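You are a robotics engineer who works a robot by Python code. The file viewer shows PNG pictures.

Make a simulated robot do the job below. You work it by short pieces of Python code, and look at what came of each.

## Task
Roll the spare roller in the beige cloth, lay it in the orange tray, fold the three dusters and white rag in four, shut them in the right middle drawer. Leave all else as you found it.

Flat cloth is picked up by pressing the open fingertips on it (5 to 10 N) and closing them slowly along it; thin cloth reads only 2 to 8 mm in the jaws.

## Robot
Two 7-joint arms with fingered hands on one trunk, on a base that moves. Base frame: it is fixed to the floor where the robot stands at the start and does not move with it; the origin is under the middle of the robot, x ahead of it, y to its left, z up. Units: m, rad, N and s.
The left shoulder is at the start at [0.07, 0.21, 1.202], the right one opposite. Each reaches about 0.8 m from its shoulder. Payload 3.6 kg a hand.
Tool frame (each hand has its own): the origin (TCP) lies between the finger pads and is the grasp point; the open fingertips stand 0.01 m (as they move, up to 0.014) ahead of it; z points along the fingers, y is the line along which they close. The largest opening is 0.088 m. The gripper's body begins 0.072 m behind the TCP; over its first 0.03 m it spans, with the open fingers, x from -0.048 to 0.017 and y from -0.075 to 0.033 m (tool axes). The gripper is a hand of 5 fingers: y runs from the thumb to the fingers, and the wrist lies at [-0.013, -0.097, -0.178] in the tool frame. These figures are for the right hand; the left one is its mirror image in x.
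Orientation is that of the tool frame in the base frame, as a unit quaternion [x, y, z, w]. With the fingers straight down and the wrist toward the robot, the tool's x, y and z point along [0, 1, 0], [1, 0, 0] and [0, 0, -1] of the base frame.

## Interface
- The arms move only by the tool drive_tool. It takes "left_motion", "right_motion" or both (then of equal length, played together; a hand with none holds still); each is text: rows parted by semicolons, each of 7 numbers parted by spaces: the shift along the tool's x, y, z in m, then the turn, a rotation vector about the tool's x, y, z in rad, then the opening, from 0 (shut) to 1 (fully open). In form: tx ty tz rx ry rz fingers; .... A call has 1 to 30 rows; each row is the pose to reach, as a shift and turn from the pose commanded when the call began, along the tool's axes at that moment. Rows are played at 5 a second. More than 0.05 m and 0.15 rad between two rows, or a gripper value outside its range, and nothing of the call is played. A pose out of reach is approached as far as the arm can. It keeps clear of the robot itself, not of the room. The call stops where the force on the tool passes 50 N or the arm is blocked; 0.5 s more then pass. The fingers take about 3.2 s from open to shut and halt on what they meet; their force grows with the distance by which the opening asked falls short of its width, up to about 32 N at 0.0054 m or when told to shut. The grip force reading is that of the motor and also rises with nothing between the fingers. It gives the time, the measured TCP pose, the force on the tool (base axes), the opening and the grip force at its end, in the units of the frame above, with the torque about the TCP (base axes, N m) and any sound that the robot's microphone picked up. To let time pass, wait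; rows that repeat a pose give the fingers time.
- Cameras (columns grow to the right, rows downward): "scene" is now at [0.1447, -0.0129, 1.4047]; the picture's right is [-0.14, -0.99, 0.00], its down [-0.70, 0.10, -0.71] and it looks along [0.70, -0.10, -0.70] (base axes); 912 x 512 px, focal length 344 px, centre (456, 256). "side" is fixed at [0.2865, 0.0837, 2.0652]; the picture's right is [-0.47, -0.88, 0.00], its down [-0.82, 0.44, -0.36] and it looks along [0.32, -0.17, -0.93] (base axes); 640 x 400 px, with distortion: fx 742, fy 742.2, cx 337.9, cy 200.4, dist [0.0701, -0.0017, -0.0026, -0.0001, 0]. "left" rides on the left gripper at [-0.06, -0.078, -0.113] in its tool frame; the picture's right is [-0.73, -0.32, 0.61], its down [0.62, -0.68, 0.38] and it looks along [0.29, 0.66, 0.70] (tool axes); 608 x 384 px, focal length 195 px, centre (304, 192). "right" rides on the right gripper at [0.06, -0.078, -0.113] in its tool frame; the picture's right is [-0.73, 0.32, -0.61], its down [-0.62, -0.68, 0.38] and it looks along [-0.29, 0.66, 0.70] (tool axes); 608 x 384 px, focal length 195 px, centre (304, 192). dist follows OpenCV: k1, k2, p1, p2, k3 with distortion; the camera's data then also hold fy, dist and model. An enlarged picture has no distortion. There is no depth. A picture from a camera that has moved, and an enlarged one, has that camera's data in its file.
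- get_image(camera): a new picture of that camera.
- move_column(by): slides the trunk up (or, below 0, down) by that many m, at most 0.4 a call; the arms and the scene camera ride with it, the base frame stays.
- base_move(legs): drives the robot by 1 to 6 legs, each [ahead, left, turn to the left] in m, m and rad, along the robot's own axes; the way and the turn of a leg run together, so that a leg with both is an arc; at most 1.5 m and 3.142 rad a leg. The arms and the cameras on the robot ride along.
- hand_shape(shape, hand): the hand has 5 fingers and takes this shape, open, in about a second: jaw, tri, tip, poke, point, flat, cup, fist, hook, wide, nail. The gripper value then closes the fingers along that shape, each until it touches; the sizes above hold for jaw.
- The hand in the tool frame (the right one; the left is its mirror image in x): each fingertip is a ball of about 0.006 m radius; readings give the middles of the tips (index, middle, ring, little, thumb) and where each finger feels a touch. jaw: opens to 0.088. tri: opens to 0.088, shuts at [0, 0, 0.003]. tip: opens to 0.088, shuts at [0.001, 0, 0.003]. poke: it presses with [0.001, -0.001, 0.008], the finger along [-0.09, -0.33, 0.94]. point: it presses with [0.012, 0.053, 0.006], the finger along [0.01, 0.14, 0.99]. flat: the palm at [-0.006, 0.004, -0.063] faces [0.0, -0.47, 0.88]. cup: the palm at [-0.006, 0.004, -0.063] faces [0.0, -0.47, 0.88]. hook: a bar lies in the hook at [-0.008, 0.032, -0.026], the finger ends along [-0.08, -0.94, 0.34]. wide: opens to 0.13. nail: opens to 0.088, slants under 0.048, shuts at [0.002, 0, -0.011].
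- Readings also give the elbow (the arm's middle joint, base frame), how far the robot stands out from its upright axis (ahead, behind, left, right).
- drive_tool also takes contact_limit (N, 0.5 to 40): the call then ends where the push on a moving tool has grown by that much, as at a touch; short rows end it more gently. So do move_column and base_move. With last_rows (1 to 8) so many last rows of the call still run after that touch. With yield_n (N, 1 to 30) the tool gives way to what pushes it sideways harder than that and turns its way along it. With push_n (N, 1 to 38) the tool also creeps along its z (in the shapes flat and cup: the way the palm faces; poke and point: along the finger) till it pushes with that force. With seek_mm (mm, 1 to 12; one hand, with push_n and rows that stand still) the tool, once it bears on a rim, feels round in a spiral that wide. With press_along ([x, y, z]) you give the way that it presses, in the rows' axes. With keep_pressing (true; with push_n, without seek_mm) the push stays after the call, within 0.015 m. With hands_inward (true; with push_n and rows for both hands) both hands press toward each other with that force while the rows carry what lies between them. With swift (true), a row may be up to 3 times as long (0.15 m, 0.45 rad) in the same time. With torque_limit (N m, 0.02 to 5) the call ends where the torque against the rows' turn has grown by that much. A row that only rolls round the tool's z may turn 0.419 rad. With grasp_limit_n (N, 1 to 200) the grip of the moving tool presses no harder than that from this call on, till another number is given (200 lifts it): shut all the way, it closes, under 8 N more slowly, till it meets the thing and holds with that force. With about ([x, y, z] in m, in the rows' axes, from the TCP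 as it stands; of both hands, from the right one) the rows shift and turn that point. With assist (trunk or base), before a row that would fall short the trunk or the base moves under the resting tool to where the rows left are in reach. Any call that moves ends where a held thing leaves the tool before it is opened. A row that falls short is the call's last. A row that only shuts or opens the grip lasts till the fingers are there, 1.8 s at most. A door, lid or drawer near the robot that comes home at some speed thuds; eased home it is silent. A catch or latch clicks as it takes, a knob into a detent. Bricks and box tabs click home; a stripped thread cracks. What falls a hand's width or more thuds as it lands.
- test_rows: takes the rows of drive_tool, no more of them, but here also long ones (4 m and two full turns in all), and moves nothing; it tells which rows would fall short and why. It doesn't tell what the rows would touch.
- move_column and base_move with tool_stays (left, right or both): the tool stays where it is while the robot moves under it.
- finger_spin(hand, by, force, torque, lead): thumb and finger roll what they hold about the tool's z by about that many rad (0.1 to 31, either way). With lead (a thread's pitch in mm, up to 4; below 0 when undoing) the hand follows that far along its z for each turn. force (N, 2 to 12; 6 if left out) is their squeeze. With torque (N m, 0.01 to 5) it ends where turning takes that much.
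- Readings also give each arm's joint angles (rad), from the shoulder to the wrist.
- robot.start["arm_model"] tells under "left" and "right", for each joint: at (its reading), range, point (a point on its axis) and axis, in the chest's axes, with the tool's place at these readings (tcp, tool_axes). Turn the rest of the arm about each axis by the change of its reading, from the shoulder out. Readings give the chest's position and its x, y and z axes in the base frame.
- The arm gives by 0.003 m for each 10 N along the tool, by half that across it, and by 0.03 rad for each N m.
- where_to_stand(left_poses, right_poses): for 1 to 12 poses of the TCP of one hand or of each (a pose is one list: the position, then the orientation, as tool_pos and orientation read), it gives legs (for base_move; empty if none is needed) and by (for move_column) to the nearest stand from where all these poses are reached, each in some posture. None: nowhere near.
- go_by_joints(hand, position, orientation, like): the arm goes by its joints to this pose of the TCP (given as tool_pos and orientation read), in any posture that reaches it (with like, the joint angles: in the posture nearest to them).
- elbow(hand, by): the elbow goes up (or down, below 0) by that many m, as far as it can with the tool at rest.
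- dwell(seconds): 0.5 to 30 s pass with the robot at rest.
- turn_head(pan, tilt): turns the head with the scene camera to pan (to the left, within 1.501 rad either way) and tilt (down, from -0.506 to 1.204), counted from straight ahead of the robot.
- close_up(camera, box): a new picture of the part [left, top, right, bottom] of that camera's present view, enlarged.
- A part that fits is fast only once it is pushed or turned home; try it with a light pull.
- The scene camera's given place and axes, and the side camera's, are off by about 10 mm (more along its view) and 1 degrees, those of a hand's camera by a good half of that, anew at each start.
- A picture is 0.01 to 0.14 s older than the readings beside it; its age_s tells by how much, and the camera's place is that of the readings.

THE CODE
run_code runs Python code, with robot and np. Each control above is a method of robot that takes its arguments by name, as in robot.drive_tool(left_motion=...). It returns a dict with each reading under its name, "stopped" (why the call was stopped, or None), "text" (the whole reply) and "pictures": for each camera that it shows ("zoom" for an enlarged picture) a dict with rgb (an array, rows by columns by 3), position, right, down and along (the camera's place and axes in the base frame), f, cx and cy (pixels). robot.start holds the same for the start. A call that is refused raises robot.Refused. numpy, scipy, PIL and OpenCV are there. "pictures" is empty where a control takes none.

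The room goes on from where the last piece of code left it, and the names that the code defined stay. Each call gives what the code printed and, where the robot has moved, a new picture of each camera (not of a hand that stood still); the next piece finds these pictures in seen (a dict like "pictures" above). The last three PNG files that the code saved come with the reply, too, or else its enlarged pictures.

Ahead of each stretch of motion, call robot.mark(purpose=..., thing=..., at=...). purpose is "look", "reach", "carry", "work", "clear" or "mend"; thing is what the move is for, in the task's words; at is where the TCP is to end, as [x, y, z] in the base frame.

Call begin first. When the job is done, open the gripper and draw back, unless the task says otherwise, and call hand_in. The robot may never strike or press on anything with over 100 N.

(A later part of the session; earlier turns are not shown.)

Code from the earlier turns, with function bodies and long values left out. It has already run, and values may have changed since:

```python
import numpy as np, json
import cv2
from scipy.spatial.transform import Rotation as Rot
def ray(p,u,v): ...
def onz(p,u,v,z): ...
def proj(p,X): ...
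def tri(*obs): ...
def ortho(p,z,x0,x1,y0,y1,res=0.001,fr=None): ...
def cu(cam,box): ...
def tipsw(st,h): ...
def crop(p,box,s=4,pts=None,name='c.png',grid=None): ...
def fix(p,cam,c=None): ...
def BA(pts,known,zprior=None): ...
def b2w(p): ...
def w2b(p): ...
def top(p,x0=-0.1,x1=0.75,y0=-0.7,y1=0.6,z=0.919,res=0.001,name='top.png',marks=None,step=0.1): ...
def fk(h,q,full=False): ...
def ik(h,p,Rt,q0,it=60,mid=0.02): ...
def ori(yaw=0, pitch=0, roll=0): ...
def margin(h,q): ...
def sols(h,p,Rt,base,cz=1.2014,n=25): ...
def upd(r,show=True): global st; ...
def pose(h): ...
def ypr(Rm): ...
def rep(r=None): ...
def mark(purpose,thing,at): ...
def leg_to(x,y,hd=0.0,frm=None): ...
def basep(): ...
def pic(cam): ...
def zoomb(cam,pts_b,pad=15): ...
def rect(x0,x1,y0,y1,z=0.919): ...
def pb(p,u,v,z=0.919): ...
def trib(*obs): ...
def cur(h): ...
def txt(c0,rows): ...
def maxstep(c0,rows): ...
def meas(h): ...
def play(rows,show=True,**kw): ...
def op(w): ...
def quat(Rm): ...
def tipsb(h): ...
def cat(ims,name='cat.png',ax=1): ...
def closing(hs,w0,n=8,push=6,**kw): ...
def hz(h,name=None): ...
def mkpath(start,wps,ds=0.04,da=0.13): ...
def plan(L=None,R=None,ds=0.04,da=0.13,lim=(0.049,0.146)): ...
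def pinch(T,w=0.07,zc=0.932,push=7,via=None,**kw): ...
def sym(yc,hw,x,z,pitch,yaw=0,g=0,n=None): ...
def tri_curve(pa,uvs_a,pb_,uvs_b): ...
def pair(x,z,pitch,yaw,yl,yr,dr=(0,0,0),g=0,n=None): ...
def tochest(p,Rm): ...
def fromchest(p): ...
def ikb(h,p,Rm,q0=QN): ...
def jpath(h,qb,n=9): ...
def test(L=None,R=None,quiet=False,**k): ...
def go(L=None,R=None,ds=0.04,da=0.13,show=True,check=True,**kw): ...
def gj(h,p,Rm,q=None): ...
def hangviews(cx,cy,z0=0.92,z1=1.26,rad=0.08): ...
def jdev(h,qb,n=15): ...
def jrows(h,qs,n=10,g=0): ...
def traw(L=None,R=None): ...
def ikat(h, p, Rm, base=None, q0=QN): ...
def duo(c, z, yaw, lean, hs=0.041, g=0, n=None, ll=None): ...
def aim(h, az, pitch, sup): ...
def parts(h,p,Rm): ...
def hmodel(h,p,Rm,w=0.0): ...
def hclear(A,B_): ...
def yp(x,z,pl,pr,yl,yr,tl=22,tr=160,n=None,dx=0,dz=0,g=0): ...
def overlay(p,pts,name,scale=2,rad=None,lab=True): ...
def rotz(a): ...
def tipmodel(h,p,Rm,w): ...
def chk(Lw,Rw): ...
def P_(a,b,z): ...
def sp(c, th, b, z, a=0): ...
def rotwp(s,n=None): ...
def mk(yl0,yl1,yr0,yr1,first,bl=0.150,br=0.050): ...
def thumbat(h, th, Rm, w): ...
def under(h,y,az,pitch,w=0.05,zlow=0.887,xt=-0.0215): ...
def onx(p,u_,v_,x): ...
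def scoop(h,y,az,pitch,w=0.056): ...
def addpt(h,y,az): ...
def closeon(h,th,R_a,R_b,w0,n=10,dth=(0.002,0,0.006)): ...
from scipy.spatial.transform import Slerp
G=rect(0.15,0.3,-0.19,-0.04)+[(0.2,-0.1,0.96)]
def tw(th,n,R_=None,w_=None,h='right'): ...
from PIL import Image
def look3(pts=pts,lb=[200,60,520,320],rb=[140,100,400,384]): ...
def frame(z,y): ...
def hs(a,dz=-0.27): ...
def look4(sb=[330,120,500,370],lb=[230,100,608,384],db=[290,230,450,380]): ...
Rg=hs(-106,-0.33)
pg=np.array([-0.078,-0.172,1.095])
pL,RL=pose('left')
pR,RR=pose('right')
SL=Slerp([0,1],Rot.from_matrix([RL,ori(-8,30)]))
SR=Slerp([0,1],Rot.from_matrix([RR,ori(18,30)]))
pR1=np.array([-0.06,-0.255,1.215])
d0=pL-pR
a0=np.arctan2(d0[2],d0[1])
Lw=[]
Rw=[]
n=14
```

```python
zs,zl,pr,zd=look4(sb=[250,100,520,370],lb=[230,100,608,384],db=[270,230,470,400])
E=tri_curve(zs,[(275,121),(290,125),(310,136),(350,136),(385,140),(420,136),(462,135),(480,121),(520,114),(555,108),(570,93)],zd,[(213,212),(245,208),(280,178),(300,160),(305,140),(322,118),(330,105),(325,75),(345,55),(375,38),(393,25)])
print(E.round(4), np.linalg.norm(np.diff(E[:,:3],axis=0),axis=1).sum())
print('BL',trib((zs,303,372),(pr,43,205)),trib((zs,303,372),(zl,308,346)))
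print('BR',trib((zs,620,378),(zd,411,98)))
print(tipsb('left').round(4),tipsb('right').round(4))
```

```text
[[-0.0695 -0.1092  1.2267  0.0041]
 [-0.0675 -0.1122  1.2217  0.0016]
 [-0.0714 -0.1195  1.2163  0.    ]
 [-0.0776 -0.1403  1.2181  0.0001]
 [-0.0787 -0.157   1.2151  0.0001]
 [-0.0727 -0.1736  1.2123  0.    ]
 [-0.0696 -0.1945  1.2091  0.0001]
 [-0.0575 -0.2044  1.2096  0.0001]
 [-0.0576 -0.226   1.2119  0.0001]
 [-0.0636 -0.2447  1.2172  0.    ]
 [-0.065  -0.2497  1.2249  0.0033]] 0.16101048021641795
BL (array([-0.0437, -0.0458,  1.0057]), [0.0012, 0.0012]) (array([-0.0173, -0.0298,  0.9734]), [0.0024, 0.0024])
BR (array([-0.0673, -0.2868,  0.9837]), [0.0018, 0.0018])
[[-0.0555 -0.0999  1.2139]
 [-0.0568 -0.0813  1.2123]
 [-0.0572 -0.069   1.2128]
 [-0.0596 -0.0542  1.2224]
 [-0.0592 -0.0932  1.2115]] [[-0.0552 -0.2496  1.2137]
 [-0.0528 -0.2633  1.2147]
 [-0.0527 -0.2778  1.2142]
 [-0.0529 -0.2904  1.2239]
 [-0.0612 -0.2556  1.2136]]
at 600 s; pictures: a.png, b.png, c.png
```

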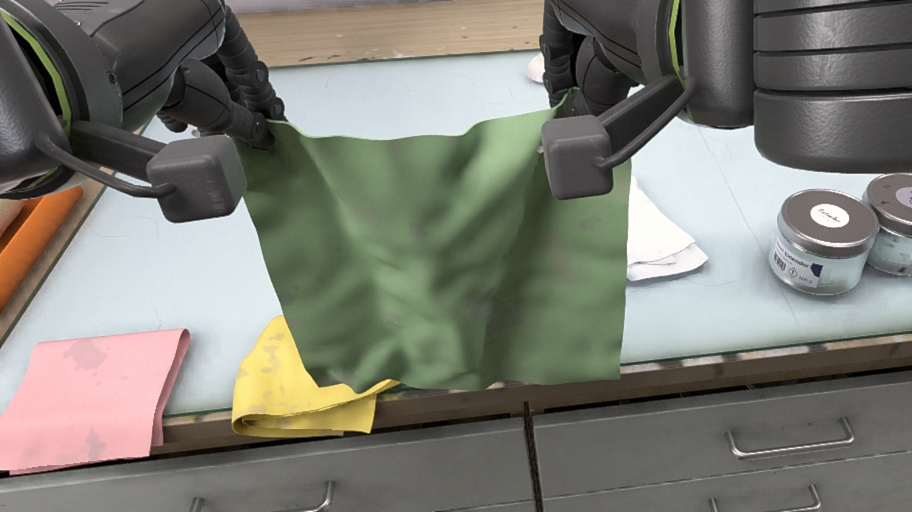

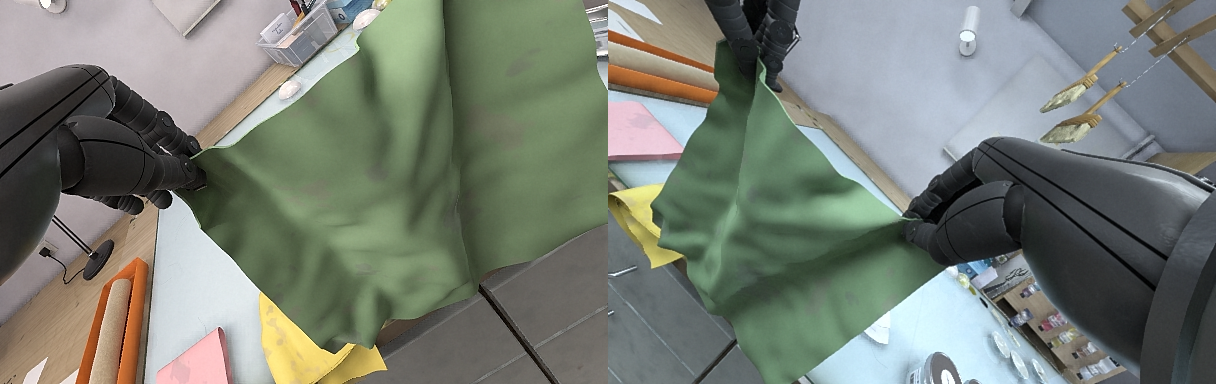

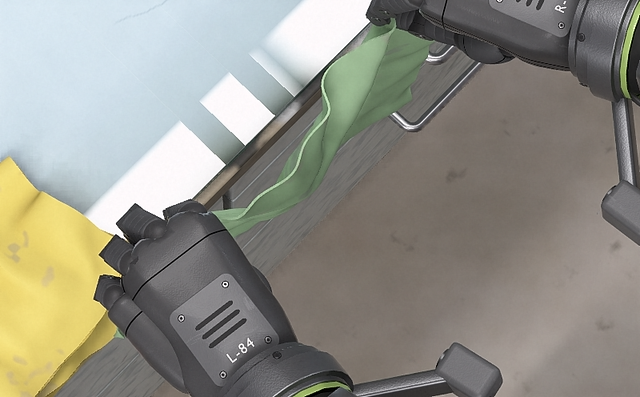

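```python
pL,RL=pose('left'); pR,RR=pose('right')
mark('carry','green duster',(0.125,-0.045,1.2))
r=go([(np.array([-0.06,-0.085,1.208]),ori(-8,30),0,2)],[(np.array([-0.06,-0.261,1.215]),ori(16,30),0,2)],show=False)
upd(robot.base_move(legs=[leg_to(-0.35,-0.09)]),False); rep()
zs,zl,pr,zd=look4(sb=[250,100,520,370],lb=[230,100,608,384],db=[100,100,400,380])
```

```text
t=603.2 stop=None base=[-0.348 -0.09   0.   ] cz=1.196
  L p=[0.1264 0.0467 1.207 ] ypr=[-7.8 29.7  0.4] w=0.0000 g=14.0 F=[ 0.3  0.  -0.4] q=[1.97, 1.0, -1.5, 2.42, 0.89, -1.38, 1.36]
  R p=[ 0.1267 -0.1288  1.2144] ypr=[16.1 30.  -0.4] w=0.0014 g=13.9 F=[-1.1  0.1  1.6] q=[2.17, 0.71, -1.69, 2.31, 0.91, -1.26, 1.54]
at 604 s; pictures: scene, right, left, side, a.png, b.png, c.png
```

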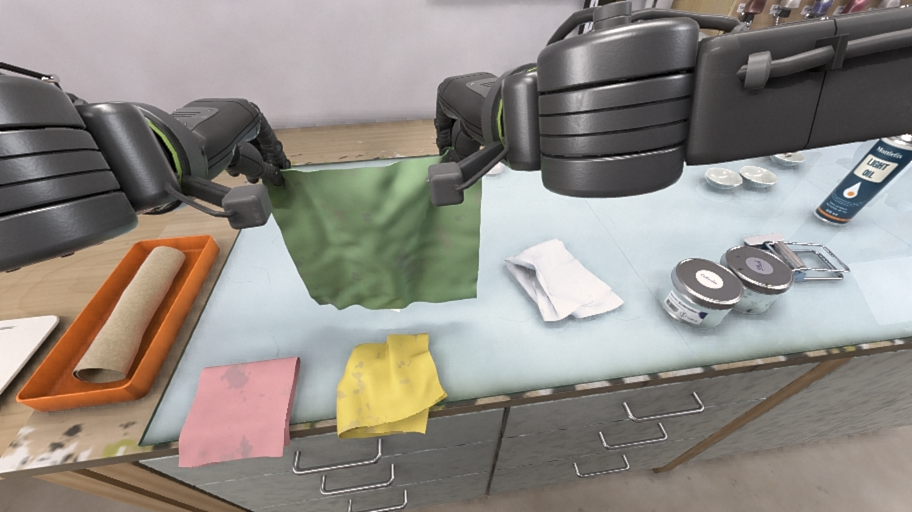

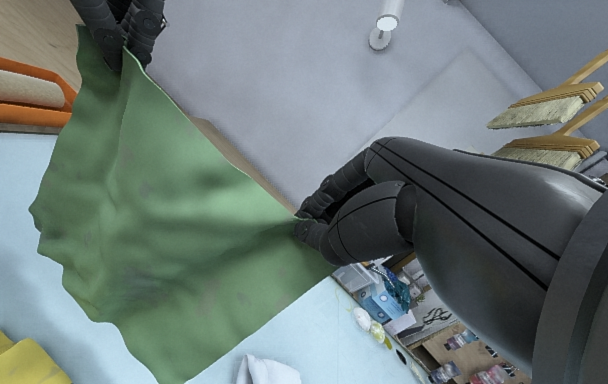

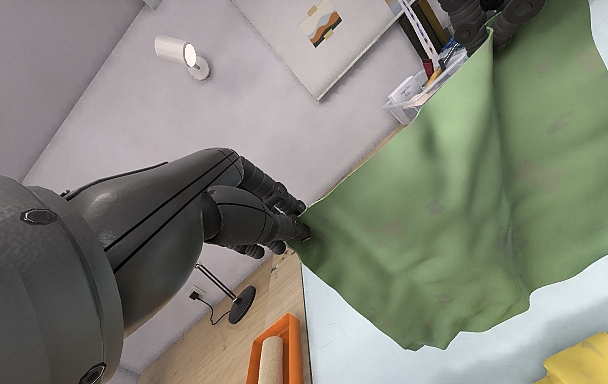

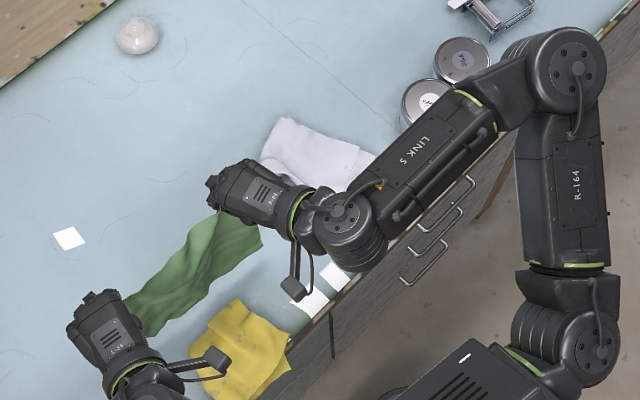

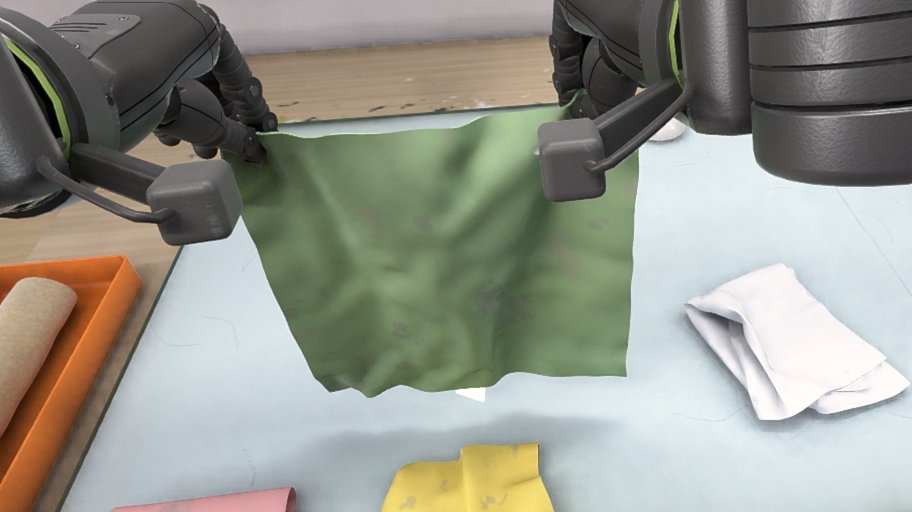

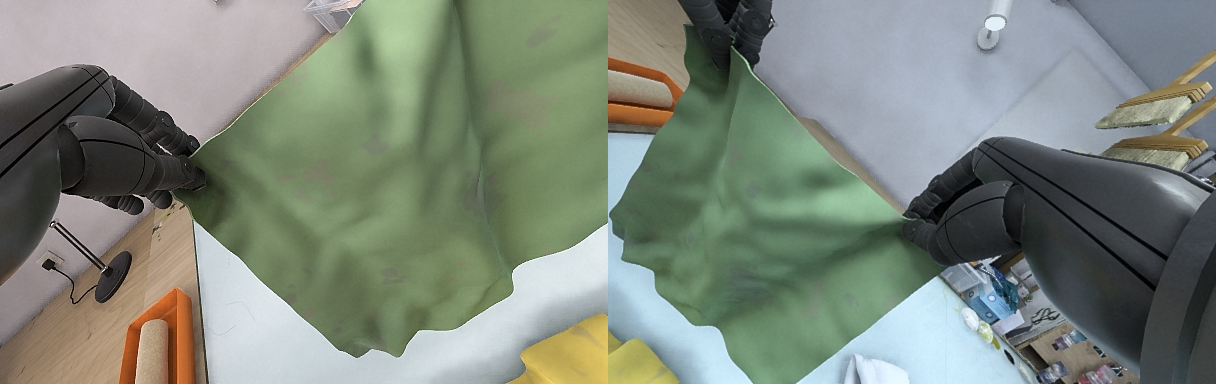

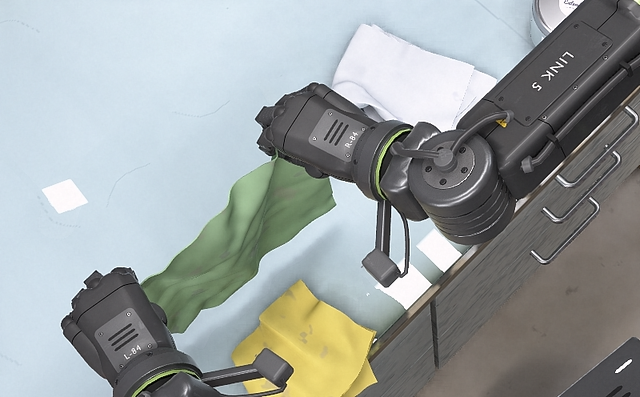

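```python
def pr2(x,z,pitch,n,dl=(0,0,0),yl=0.0467,yr=-0.129,al=-8,ar=16,g=0):
    return (np.array([x,yl,z])+dl,ori(al,pitch),g,n),(np.array([x,yr,z]),ori(ar,pitch),g,n)
W=[pr2(0.142,1.175,29,2,(0,0,-0.006)),pr2(0.185,1.13,27,2,(0,0,-0.006)),pr2(0.24,1.08,25,2,(-0.002,0,-0.005)),pr2(0.30,1.03,24,2,(-0.003,0,-0.004)),pr2(0.345,1.0,24,2,(-0.004,0,-0.002)),pr2(0.375,0.987,26,2,(-0.004,0,0))]
Lw=[w[0] for w in W]; Rw=[w[1] for w in W]
print(test(Lw,Rw))
mark('work','green duster, first fold',(0.375,-0.04,0.987))
r=go(Lw,Rw)
zs,zl,pr,zd=look4(sb=[280,170,520,370],lb=[230,100,608,384],db=[60,100,330,380])
```

```text
12 rows: every row is in reach
True
t=609.1 stop=None base=[-0.348 -0.09   0.   ] cz=1.196
  L p=[0.3697 0.0451 0.9884] ypr=[-8.4 26.2  0. ] w=0.0000 g=14.2 F=[-0.3 -0.1 -1. ] q=[1.53, 0.59, -1.79, 1.4, 0.45, -0.66, 1.37]
  R p=[ 0.374  -0.13    0.9878] ypr=[16.2 26.1  0.1] w=0.0014 g=13.9 F=[-1.1  0.8  1.5] q=[1.6, 0.36, -1.93, 1.26, 0.51, -0.56, 1.43]
  | left joints allow a turn about the tool's z of: [0.698, -1.745] | right joints allow a turn about the tool's z of: [1.571, -1.222]
at 609 s; pictures: scene, right, left, side, a.png, b.png, c.png
```

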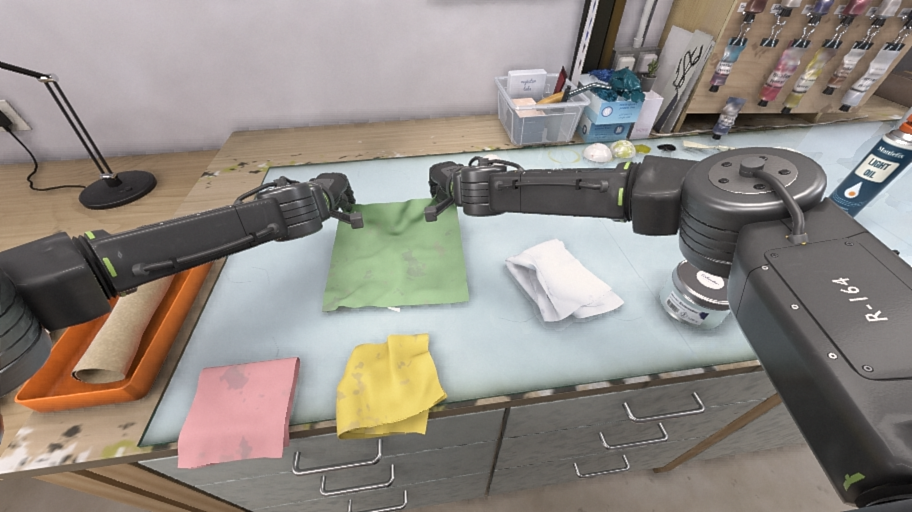

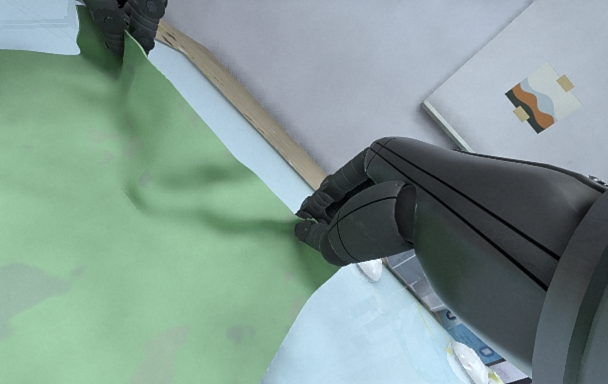

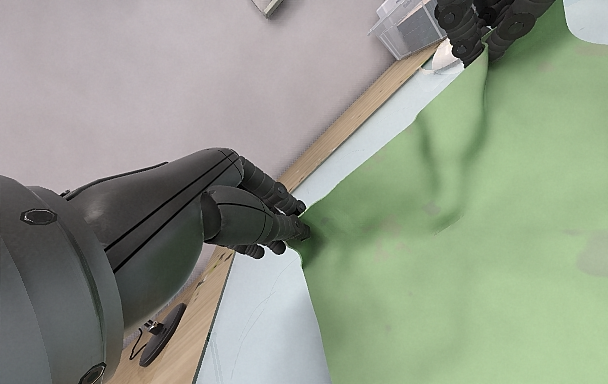

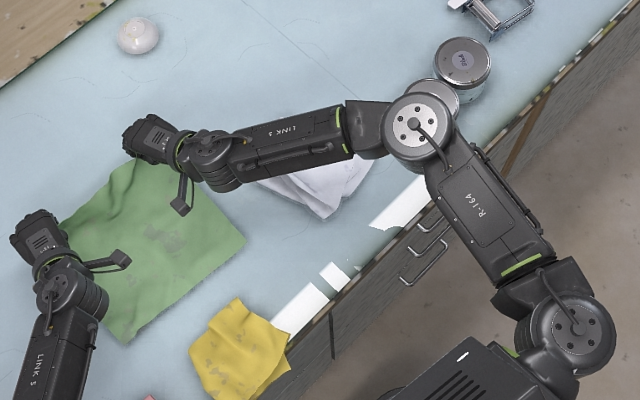

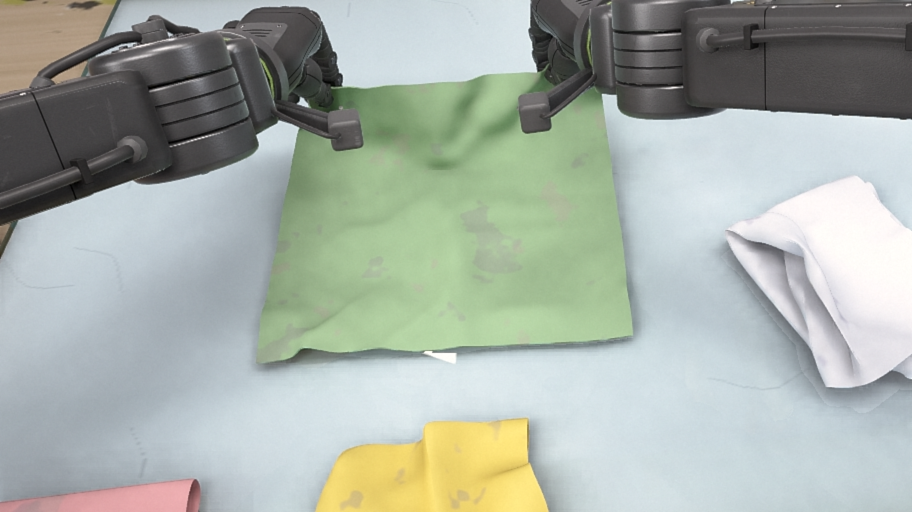

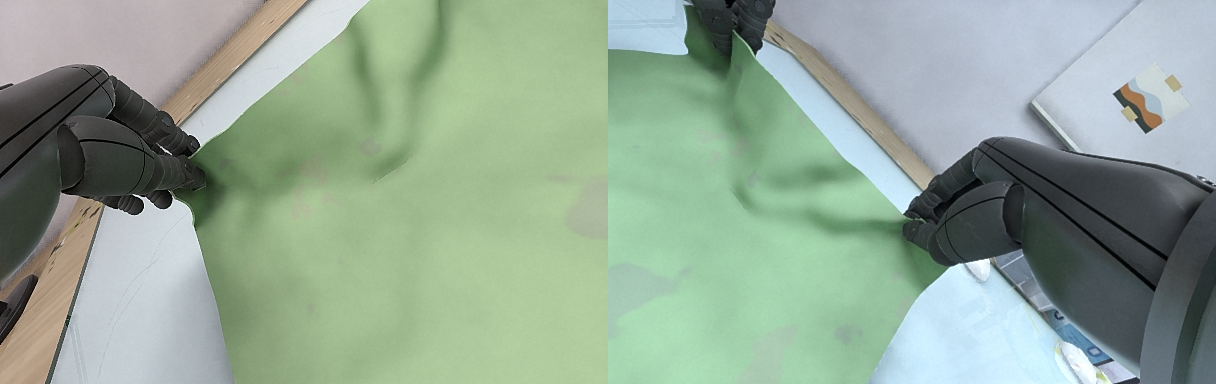

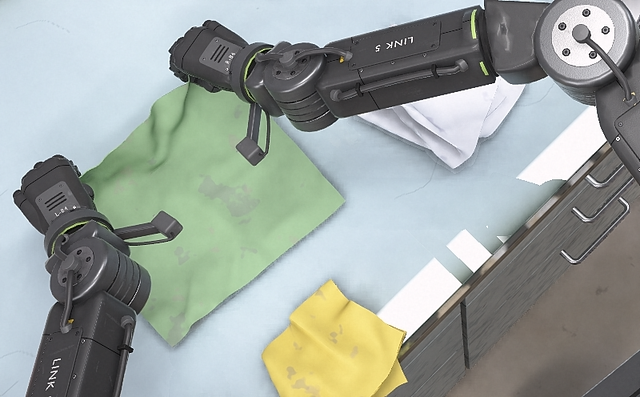

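```python
print('BL',trib((zs,257,362),(zd,172,346)),'BR',trib((zs,633,335),(zd,344,201)))
pl=pic('left'); pr=pic('right')
z1=fix(cu('left',[400,0,608,110]),'left'); z2=fix(cu('right',[40,0,200,100]),'right'); z3=fix(cu('left',[250,190,340,280]),'left'); z4=fix(cu('right',[280,200,380,290]),'right')
Image.fromarray(np.vstack([np.hstack([z1['rgb'],z2['rgb']]),np.hstack([z3['rgb'],z4['rgb']])])).save('a.png'); print(z1['rgb'].shape,z2['rgb'].shape)
```

```text
BL (array([0.1782, 0.0871, 0.9193]), [0.0003, 0.0003]) BR (array([ 0.1659, -0.1595,  0.9172]), [0.0007, 0.0007])
(384, 608, 3) (384, 608, 3)
at 609 s; pictures: a.png
```

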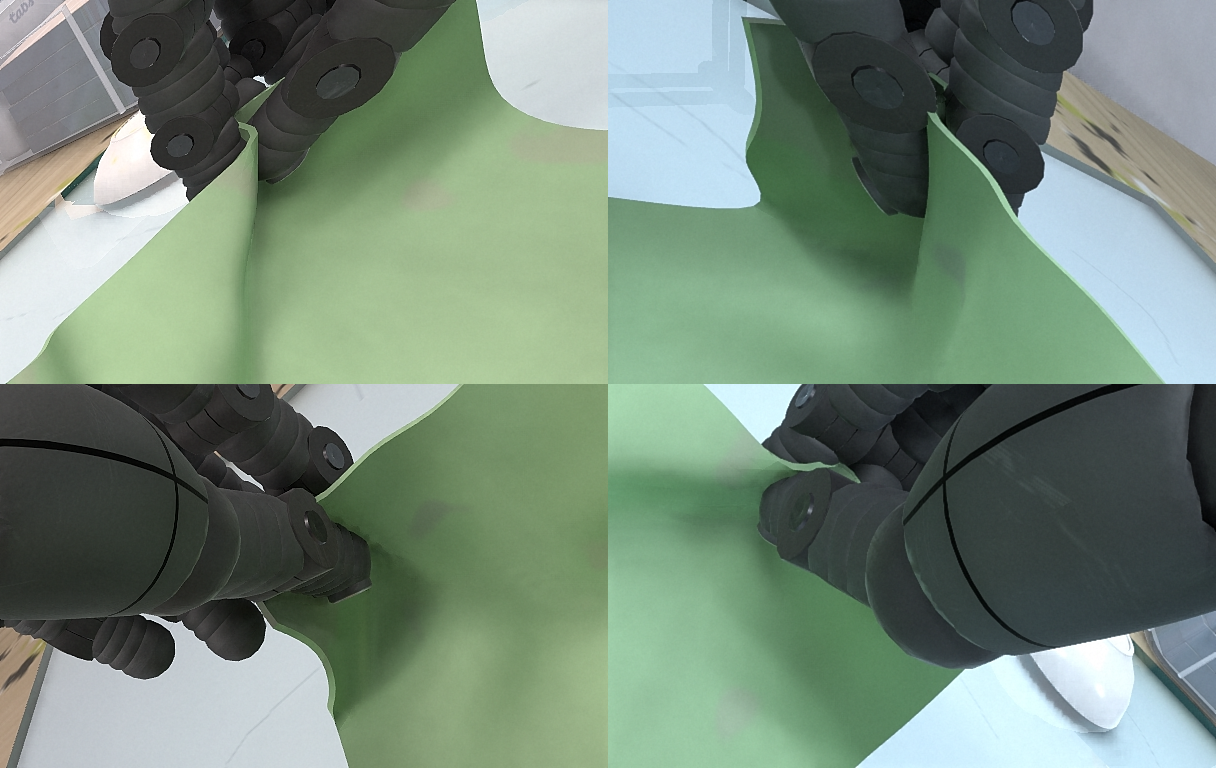

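```python
def pr3(x,z,pitch,n,s):
    dy=0.015*s; return (np.array([x-0.004+0.018*s,0.046+dy,z]),ori(-8,pitch),0,n),(np.array([x,-0.130+dy,z]),ori(16,pitch),0,n)
W=[pr3(0.343,1.012,27,2,0.2),pr3(0.286,1.022,30,2,0.5),pr3(0.232,1.003,35,2,0.8),pr3(0.200,0.972,40,2,1),pr3(0.187,0.952,43,2,1)]
Lw=[w[0] for w in W]; Rw=[w[1] for w in W]
print(test(Lw,Rw))
mark('work','green duster, first fold',(0.19,-0.03,0.95))
r=go(Lw,Rw)
zs,zl,pr,zd=look4(sb=[280,200,520,370],lb=[230,0,608,384],db=[60,130,330,380])
```

```text
10 rows: every row is in reach
True
t=611.8 stop=None base=[-0.349 -0.09   0.   ] cz=1.196
  L p=[0.2005 0.0602 0.9518] ypr=[-7.9 42.7 -0.1] w=0.0000 g=14.1 F=[-0.5 -0.2 -0.3] q=[1.23, 0.95, -1.81, 2.13, -0.42, -1.11, 1.84]
  R p=[ 0.1867 -0.1139  0.9527] ypr=[15.6 43.1  0.2] w=0.0011 g=13.7 F=[-0.5  0.8  2.6] q=[1.36, 0.59, -1.97, 2.06, -0.34, -1.27, 1.89]
  | left joints allow a turn about the tool's z of: [4.887, -0.349] | right joints allow a turn about the tool's z of: [0.175, -5.236]
at 612 s; pictures: scene, right, left, side, a.png, b.png, c.png
```

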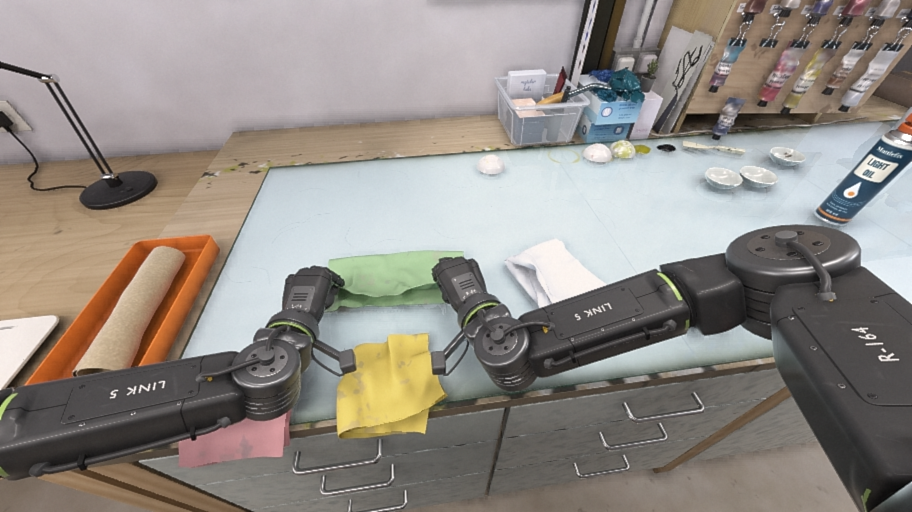

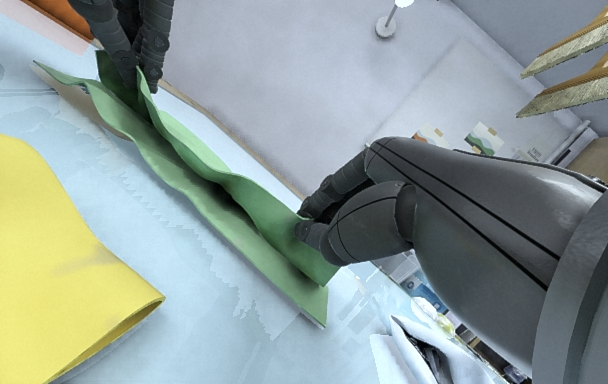

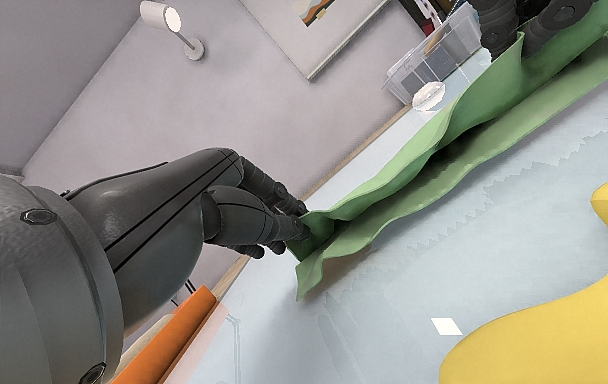

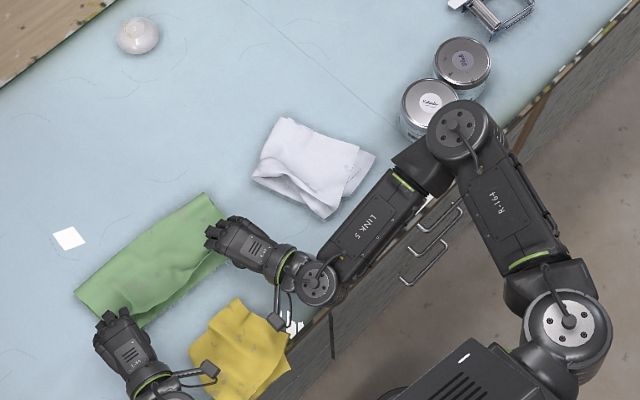

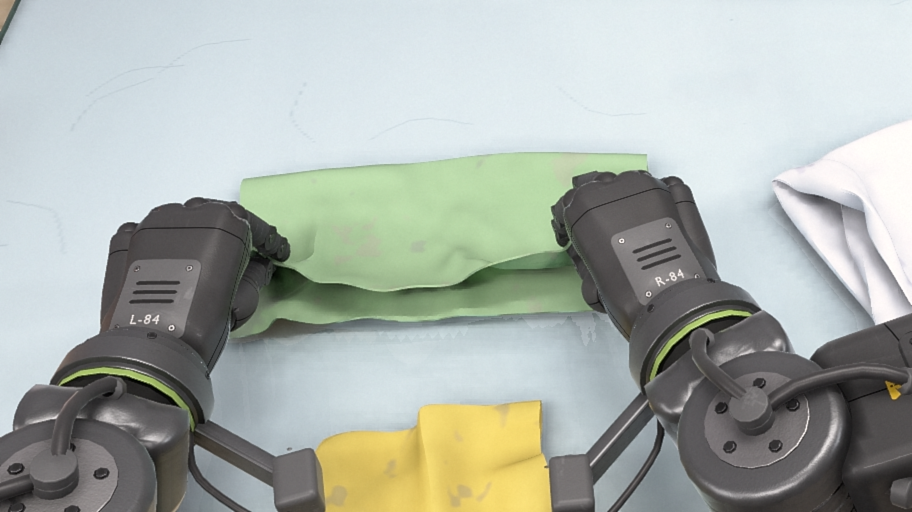

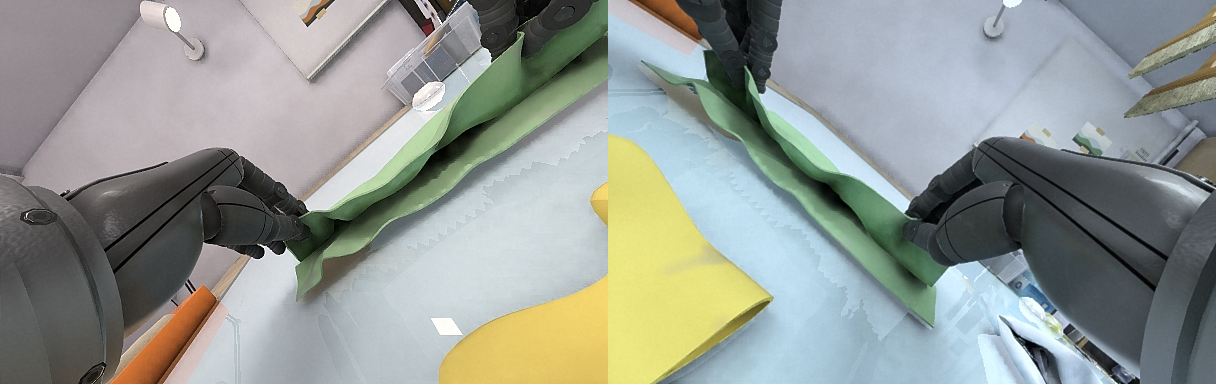

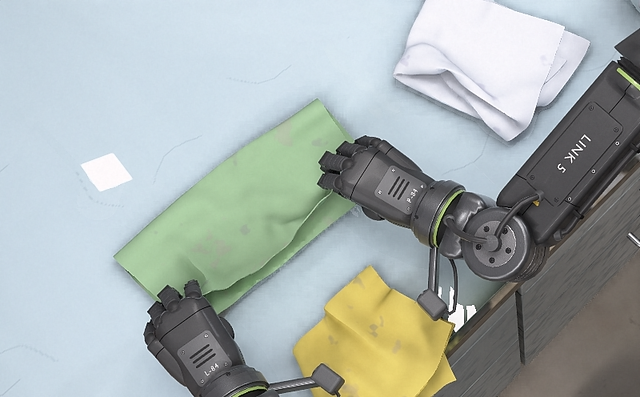

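```python
pl=pic('left'); pr=pic('right')
print('BL',trib((pl,296,301),(pr,32,61)),'BR',pb(pr,325,326,0.920))
print('crease',trib((zs,242,180),(zd,114,257)),trib((zs,647,155),(zd,318,99)))
print('upper mid',tri_curve(zs,[(300,272),(350,287),(385,291),(440,286),(490,268),(540,252)],zd,[(200,283),(222,288),(265,262),(290,245),(305,220),(330,193)]).round(4))
print('lower mid',[pb(zs,u,v,0.921).round(4) for u,v in [(330,322),(400,321),(480,316),(560,311)]])
print('c1',onx(pr,96,50,0.185).round(4), onx(pr,96,50,0.195).round(4))
```

```text
BL (array([0.1733, 0.0851, 0.9228]), [0.0001, 0.0001]) BR [ 0.1678 -0.1599  0.92  ]
crease (array([0.297 , 0.0889, 0.9233]), [0.0008, 0.0008]) (array([ 0.2753, -0.1672,  0.9294]), [0.0001, 0.0001])
upper mid [[ 0.206   0.0434  0.9334  0.0007]
 [ 0.1804  0.0124  0.9452  0.    ]
 [ 0.1824 -0.0048  0.936   0.0001]
 [ 0.1723 -0.0368  0.9473  0.0001]
 [ 0.1785 -0.0644  0.9504  0.0001]
 [ 0.1816 -0.0926  0.9556  0.0001]]
lower mid [array([0.177, 0.028, 0.921]), array([ 0.172 , -0.0109,  0.921 ]), array([ 0.1691, -0.0556,  0.921 ]), array([ 0.1661, -0.1005,  0.921 ])]
c1 [0.185  0.0725 0.9518] [0.195  0.0849 0.9496]
at 612 s; pictures: none, as the robot has not moved
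```

```python
def rel(h,p,az,pitch=45,back=0.04):
    Rm=ori(az,pitch); th=np.array(p)+Rm@np.array([0,-0.0065,0.002])
    return [(np.array(p),Rm,0,2),(thumbat(h,th,Rm,0.02),Rm,op(0.02),3),(thumbat(h,th+[-0.025,0,0.001],Rm,0.022),Rm,op(0.022),2),(thumbat(h,th+[-back,0,0.018],Rm,0.022),Rm,op(0.022),2)]
Lw=rel('left',(0.188,0.060,0.940),-8); Rw=rel('right',(0.182,-0.114,0.940),16)
print(test(Lw,Rw))
mark('clear','green duster',(0.15,-0.03,0.965))
r=go(Lw,Rw)
zs,zl,pr,zd=look4(sb=[280,200,640,420],lb=[230,0,608,384],db=[60,110,400,380])
```

```text
9 rows: every row is in reach
True
t=614.7 stop=None base=[-0.349 -0.09   0.   ] cz=1.196
  L p=[0.1557 0.0591 0.9657] ypr=[-7.7 45.  -0.2] w=0.0230 g=0.0 F=[-0.7 -0.4 -0.7] q=[1.2, 1.01, -1.85, 2.29, -0.51, -1.23, 1.83]
  R p=[ 0.1495 -0.1115  0.965 ] ypr=[15.8 44.7 -0.1] w=0.0210 g=0.2 F=[-0.9  0.8  2.1] q=[1.15, 0.65, -1.77, 2.2, -0.43, -1.33, 1.7]
  | left joints allow a turn about the tool's z of: [1.571, -0.175] | right joints allow a turn about the tool's z of: [1.047, -4.014]
at 615 s; pictures: scene, right, left, side, a.png, b.png, c.png
```

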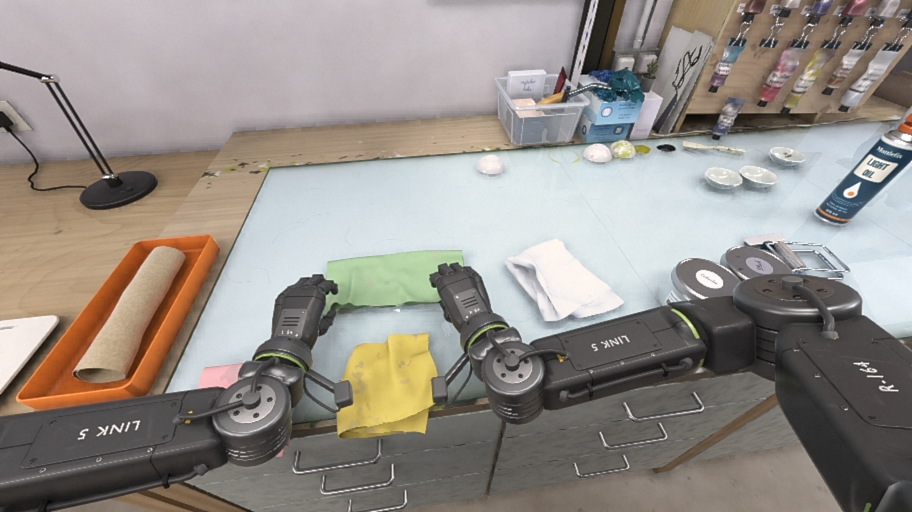

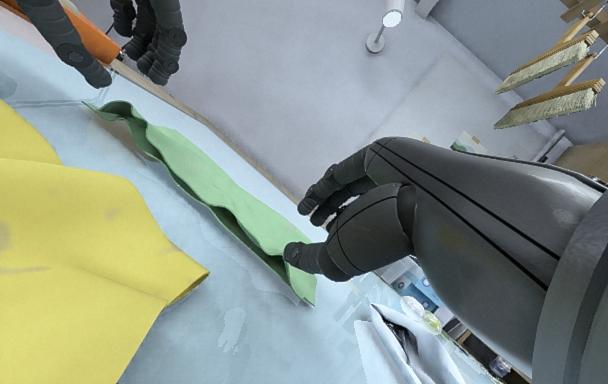

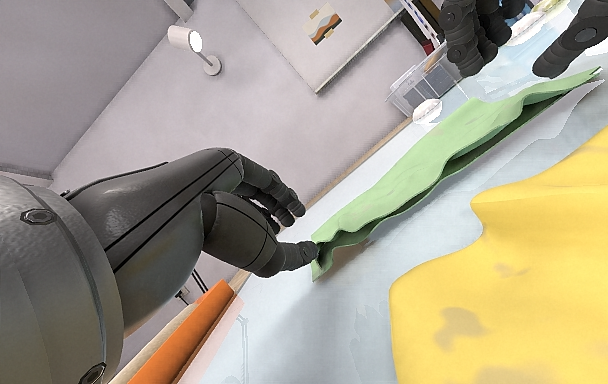

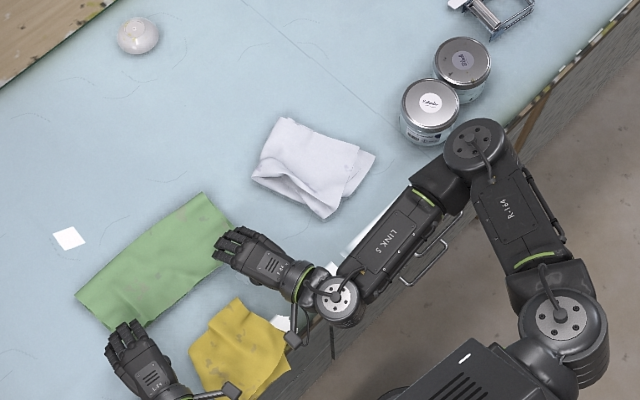

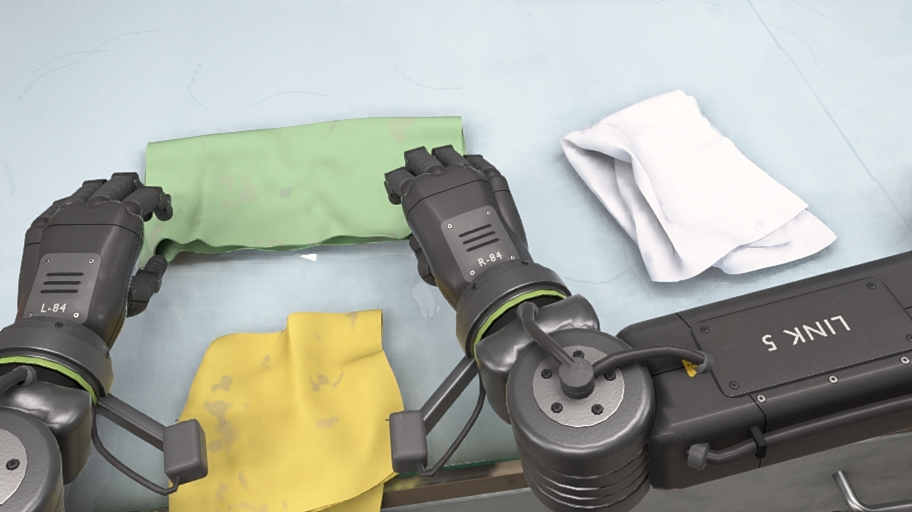

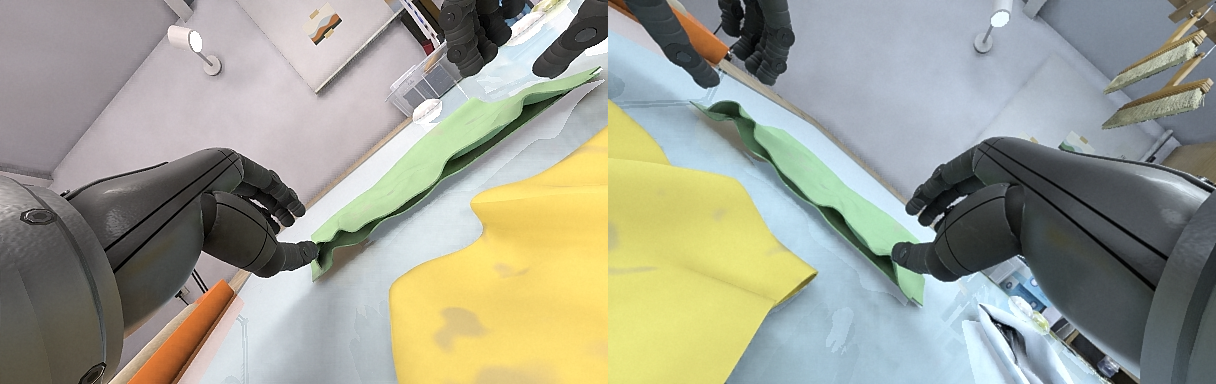

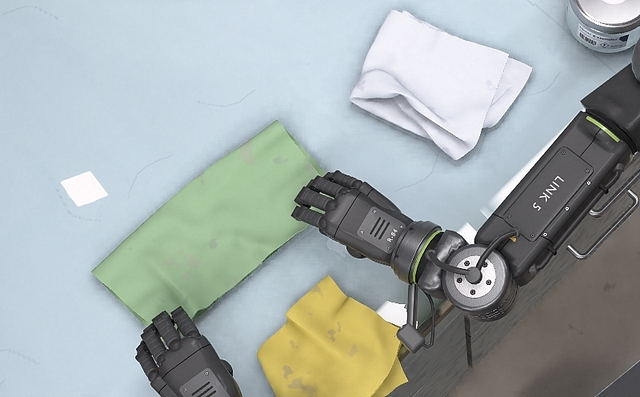

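```python
Wh=np.array([pb(zd,u,v,0.925)[:2] for u,v in [(351,101),(400,129),(455,160),(487,125),(532,68),(480,48),(410,12),(385,15)]])
Ye=np.array([pb(zd,u,v,0.925)[:2] for u,v in [(329,275),(352,303),(385,322),(402,328),(408,383),(270,390),(257,355),(285,318)]])
Gr=np.array([(0.173,0.085),(0.168,-0.160),tuple(pb(zd,277,121,0.928)[:2]),tuple(pb(zd,92,272,0.925)[:2])])
print(Wh.round(3).tolist(),Ye.round(3).tolist(),Gr.round(3).tolist())
from matplotlib.path import Path as MP
def pdist(A,B):
    def dens(P): return np.vstack([np.linspace(P[i],P[(i+1)%len(P)],25) for i in range(len(P))])
    a,b=dens(A),dens(B); d=np.linalg.norm(a[:,None]-b[None],axis=2).min()
    return -d-0.001 if MP(B).contains_points(a).any() or MP(A).contains_points(b).any() else d
C0=Gr.mean(0); print(C0)
def r2(a): a=np.radians(a); return np.array([[np.cos(a),-np.sin(a)],[np.sin(a),np.cos(a)]])
def gpose(s): 
    return -87*s, C0+np.array([-0.035*s**3+0.012*np.sin(np.pi*s),(-0.168-C0[1])*(0.55*s+0.45*s*s)])
for s in np.linspace(0,1,11):
    a,c=gpose(s); G=(Gr-C0)@r2(a).T+c; print(round(s,1),round(a),c.round(3),round(pdist(G,Ye),3),round(pdist(G,Wh),3))
print(G.round(3))
```

```text
[[0.238, -0.241], [0.173, -0.256], [0.102, -0.273], [0.106, -0.328], [0.118, -0.415], [0.179, -0.391], [0.271, -0.367], [0.289, -0.344]] [[0.107, -0.085], [0.067, -0.082], [0.027, -0.092], [0.01, -0.1], [-0.035, -0.064], [0.062, 0.04], [0.098, 0.026], [0.106, -0.021]] [[0.173, 0.085], [0.168, -0.16], [0.278, -0.165], [0.292, 0.091]]
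Traceback (most recent call last):
  File "code303", line 5, in <module>
    from matplotlib.path import Path as MP
ModuleNotFoundError: No module named 'matplotlib'
at 615 s; pictures: none, as the robot has not moved
```

```python
def pdist(A,B):
    a=np.vstack([np.linspace(A[i],A[(i+1)%len(A)],25) for i in range(len(A))])
    return -max(cv2.pointPolygonTest((B*1000).astype(np.float32),(float(p[0]*1000),float(p[1]*1000)),True) for p in a)/1000
C0=Gr.mean(0); print(C0)
def r2(a): a=np.radians(a); return np.array([[np.cos(a),-np.sin(a)],[np.sin(a),np.cos(a)]])
def gpose(s): 
    return -88*s, C0+np.array([-0.03*s**3+0.016*np.sin(np.pi*s),(-0.168-C0[1])*(0.5*s+0.5*s*s)])
for s in np.linspace(0,1,11):
    a,c=gpose(s); G=(Gr-C0)@r2(a).T+c; print(round(s,1),round(a),c.round(3),round(pdist(G,Ye),3),round(pdist(G,Wh),3))
print(G.round(3))
oL=np.array([0.003,0.068]); oR=np.array([-0.003,-0.072]); PT=14
def hands(s,z=0.933,yl0=8,yr0=72,k=1.0):
    a,c=gpose(s); return (np.r_[c+r2(a)@oL,z],ori(yl0+a*k,PT),0),(np.r_[c+r2(a)@oR,z],ori(yr0+a*k,PT),0)
H=[hands(s) for s in np.linspace(0,1,14)]
L0,R0_=hands(0,0.95)
Lw=[(np.array([0.18,0.05,0.985]),ori(0,30),op(0.005),3),L0+(4,)]+[h[0]+(1,) for h in H]; Rw=[(np.array([0.175,-0.11,0.985]),ori(40,30),op(0.005),3),R0_+(4,)]+[h[1]+(1,) for h in H]
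print(test(Lw,Rw),chk(Lw,Rw))
```

```text
[ 0.2278 -0.0373]
0.0 0 [ 0.228 -0.037] 0.063 0.077
0.1 -9 [ 0.233 -0.045] 0.06 0.066
0.2 -18 [ 0.237 -0.053] 0.056 0.052
0.3 -26 [ 0.24  -0.063] 0.05 0.042
0.4 -35 [ 0.241 -0.074] 0.044 0.039
0.5 -44 [ 0.24  -0.086] 0.037 0.038
0.6 -53 [ 0.237 -0.1  ] 0.031 0.039
0.7 -62 [ 0.23  -0.115] 0.026 0.042
0.8 -70 [ 0.222 -0.131] 0.023 0.046
0.9 -79 [ 0.211 -0.149] 0.023 0.037
1.0 -88 [ 0.198 -0.168] 0.027 0.015
[[ 0.318 -0.109]
 [ 0.073 -0.112]
 [ 0.072 -0.223]
 [ 0.328 -0.228]]
24 rows: every row is in reach
True (24, np.float64(0.14), np.float64(0.169), np.float64(0.072), 0)
at 615 s; pictures: scene, side
```

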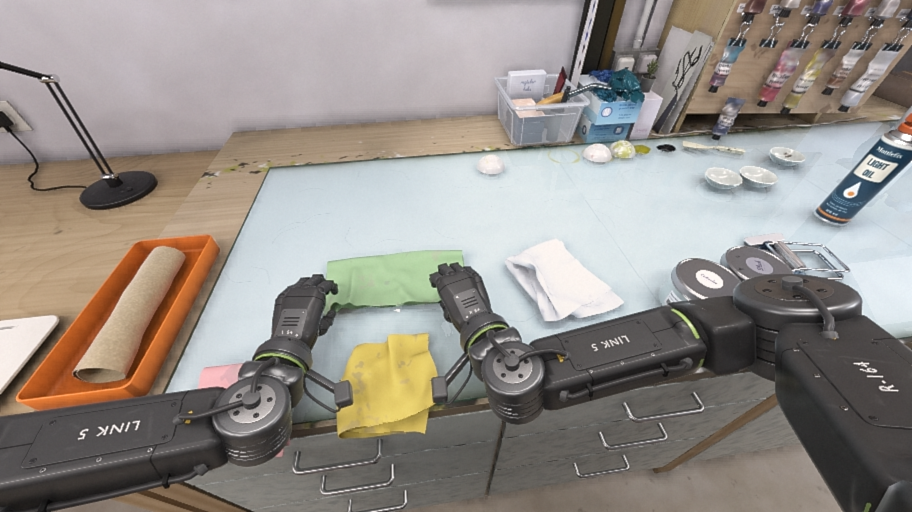

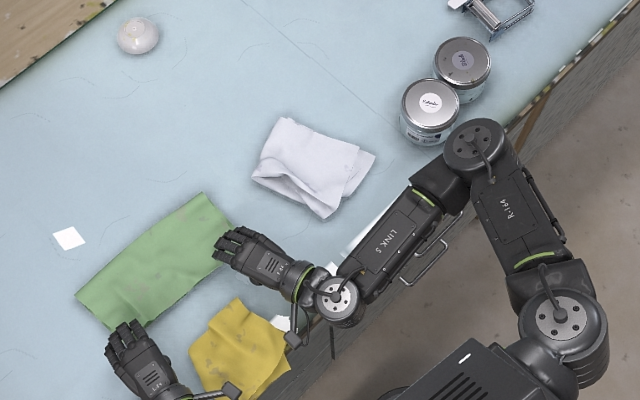

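```python
L0,R0_=hands(0,0.940)
Lw=[(np.array([0.185,0.05,0.985]),ori(0,30),op(0.005),3),(L0[0]+[0,0,0.015],L0[1],0,4),L0+(2,)]; Rw=[(np.array([0.18,-0.11,0.985]),ori(40,30),op(0.005),3),(R0_[0]+[0,0,0.015],R0_[1],0,4),R0_+(2,)]
mark('reach','green duster',(L0[0]+R0_[0])/2)
r=go(Lw,Rw)
L0,R0_=hands(0,0.9345)
r=go([L0+(4,)],[R0_+(4,)],check=False,push_n=4)
```

```text
t=617.7 stop=None base=[-0.348 -0.091  0.   ] cz=1.196
  L p=[0.2313 0.0304 0.9403] ypr=[ 8.  14.3 -0. ] w=0.0000 g=13.6 F=[ 0.3 -0.1  0.1] q=[1.37, 0.66, -1.66, 1.89, 0.44, -1.33, 1.58]
  R p=[ 0.2256 -0.109   0.941 ] ypr=[72.3 14.1 -0.2] w=0.0000 g=3.3 F=[-1.2  0.8  0.9] q=[1.87, 0.36, -2.44, 1.44, 0.32, 0.37, 1.42]
  | left joints allow a turn about the tool's z of: [1.047, -1.745] | right joints allow a turn about the tool's z of: [3.142, -1.047]
t=619.2 stop=None base=[-0.348 -0.091  0.   ] cz=1.196
  L p=[0.2325 0.0312 0.9298] ypr=[ 7.9 13.8  0.2] w=0.0000 g=14.1 F=[0.  0.  1.3] q=[1.35, 0.66, -1.67, 1.87, 0.43, -1.32, 1.58]
  R p=[ 0.2251 -0.1085  0.931 ] ypr=[71.8 14.1 -0.1] w=0.0000 g=13.9 F=[-0.9  0.4  1.3] q=[1.85, 0.36, -2.44, 1.43, 0.32, 0.36, 1.41]
  | left joints allow a turn about the tool's z of: [1.047, -1.745] | right joints allow a turn about the tool's z of: [3.142, -1.047]
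at 619 s; pictures: scene, right, left, side
```

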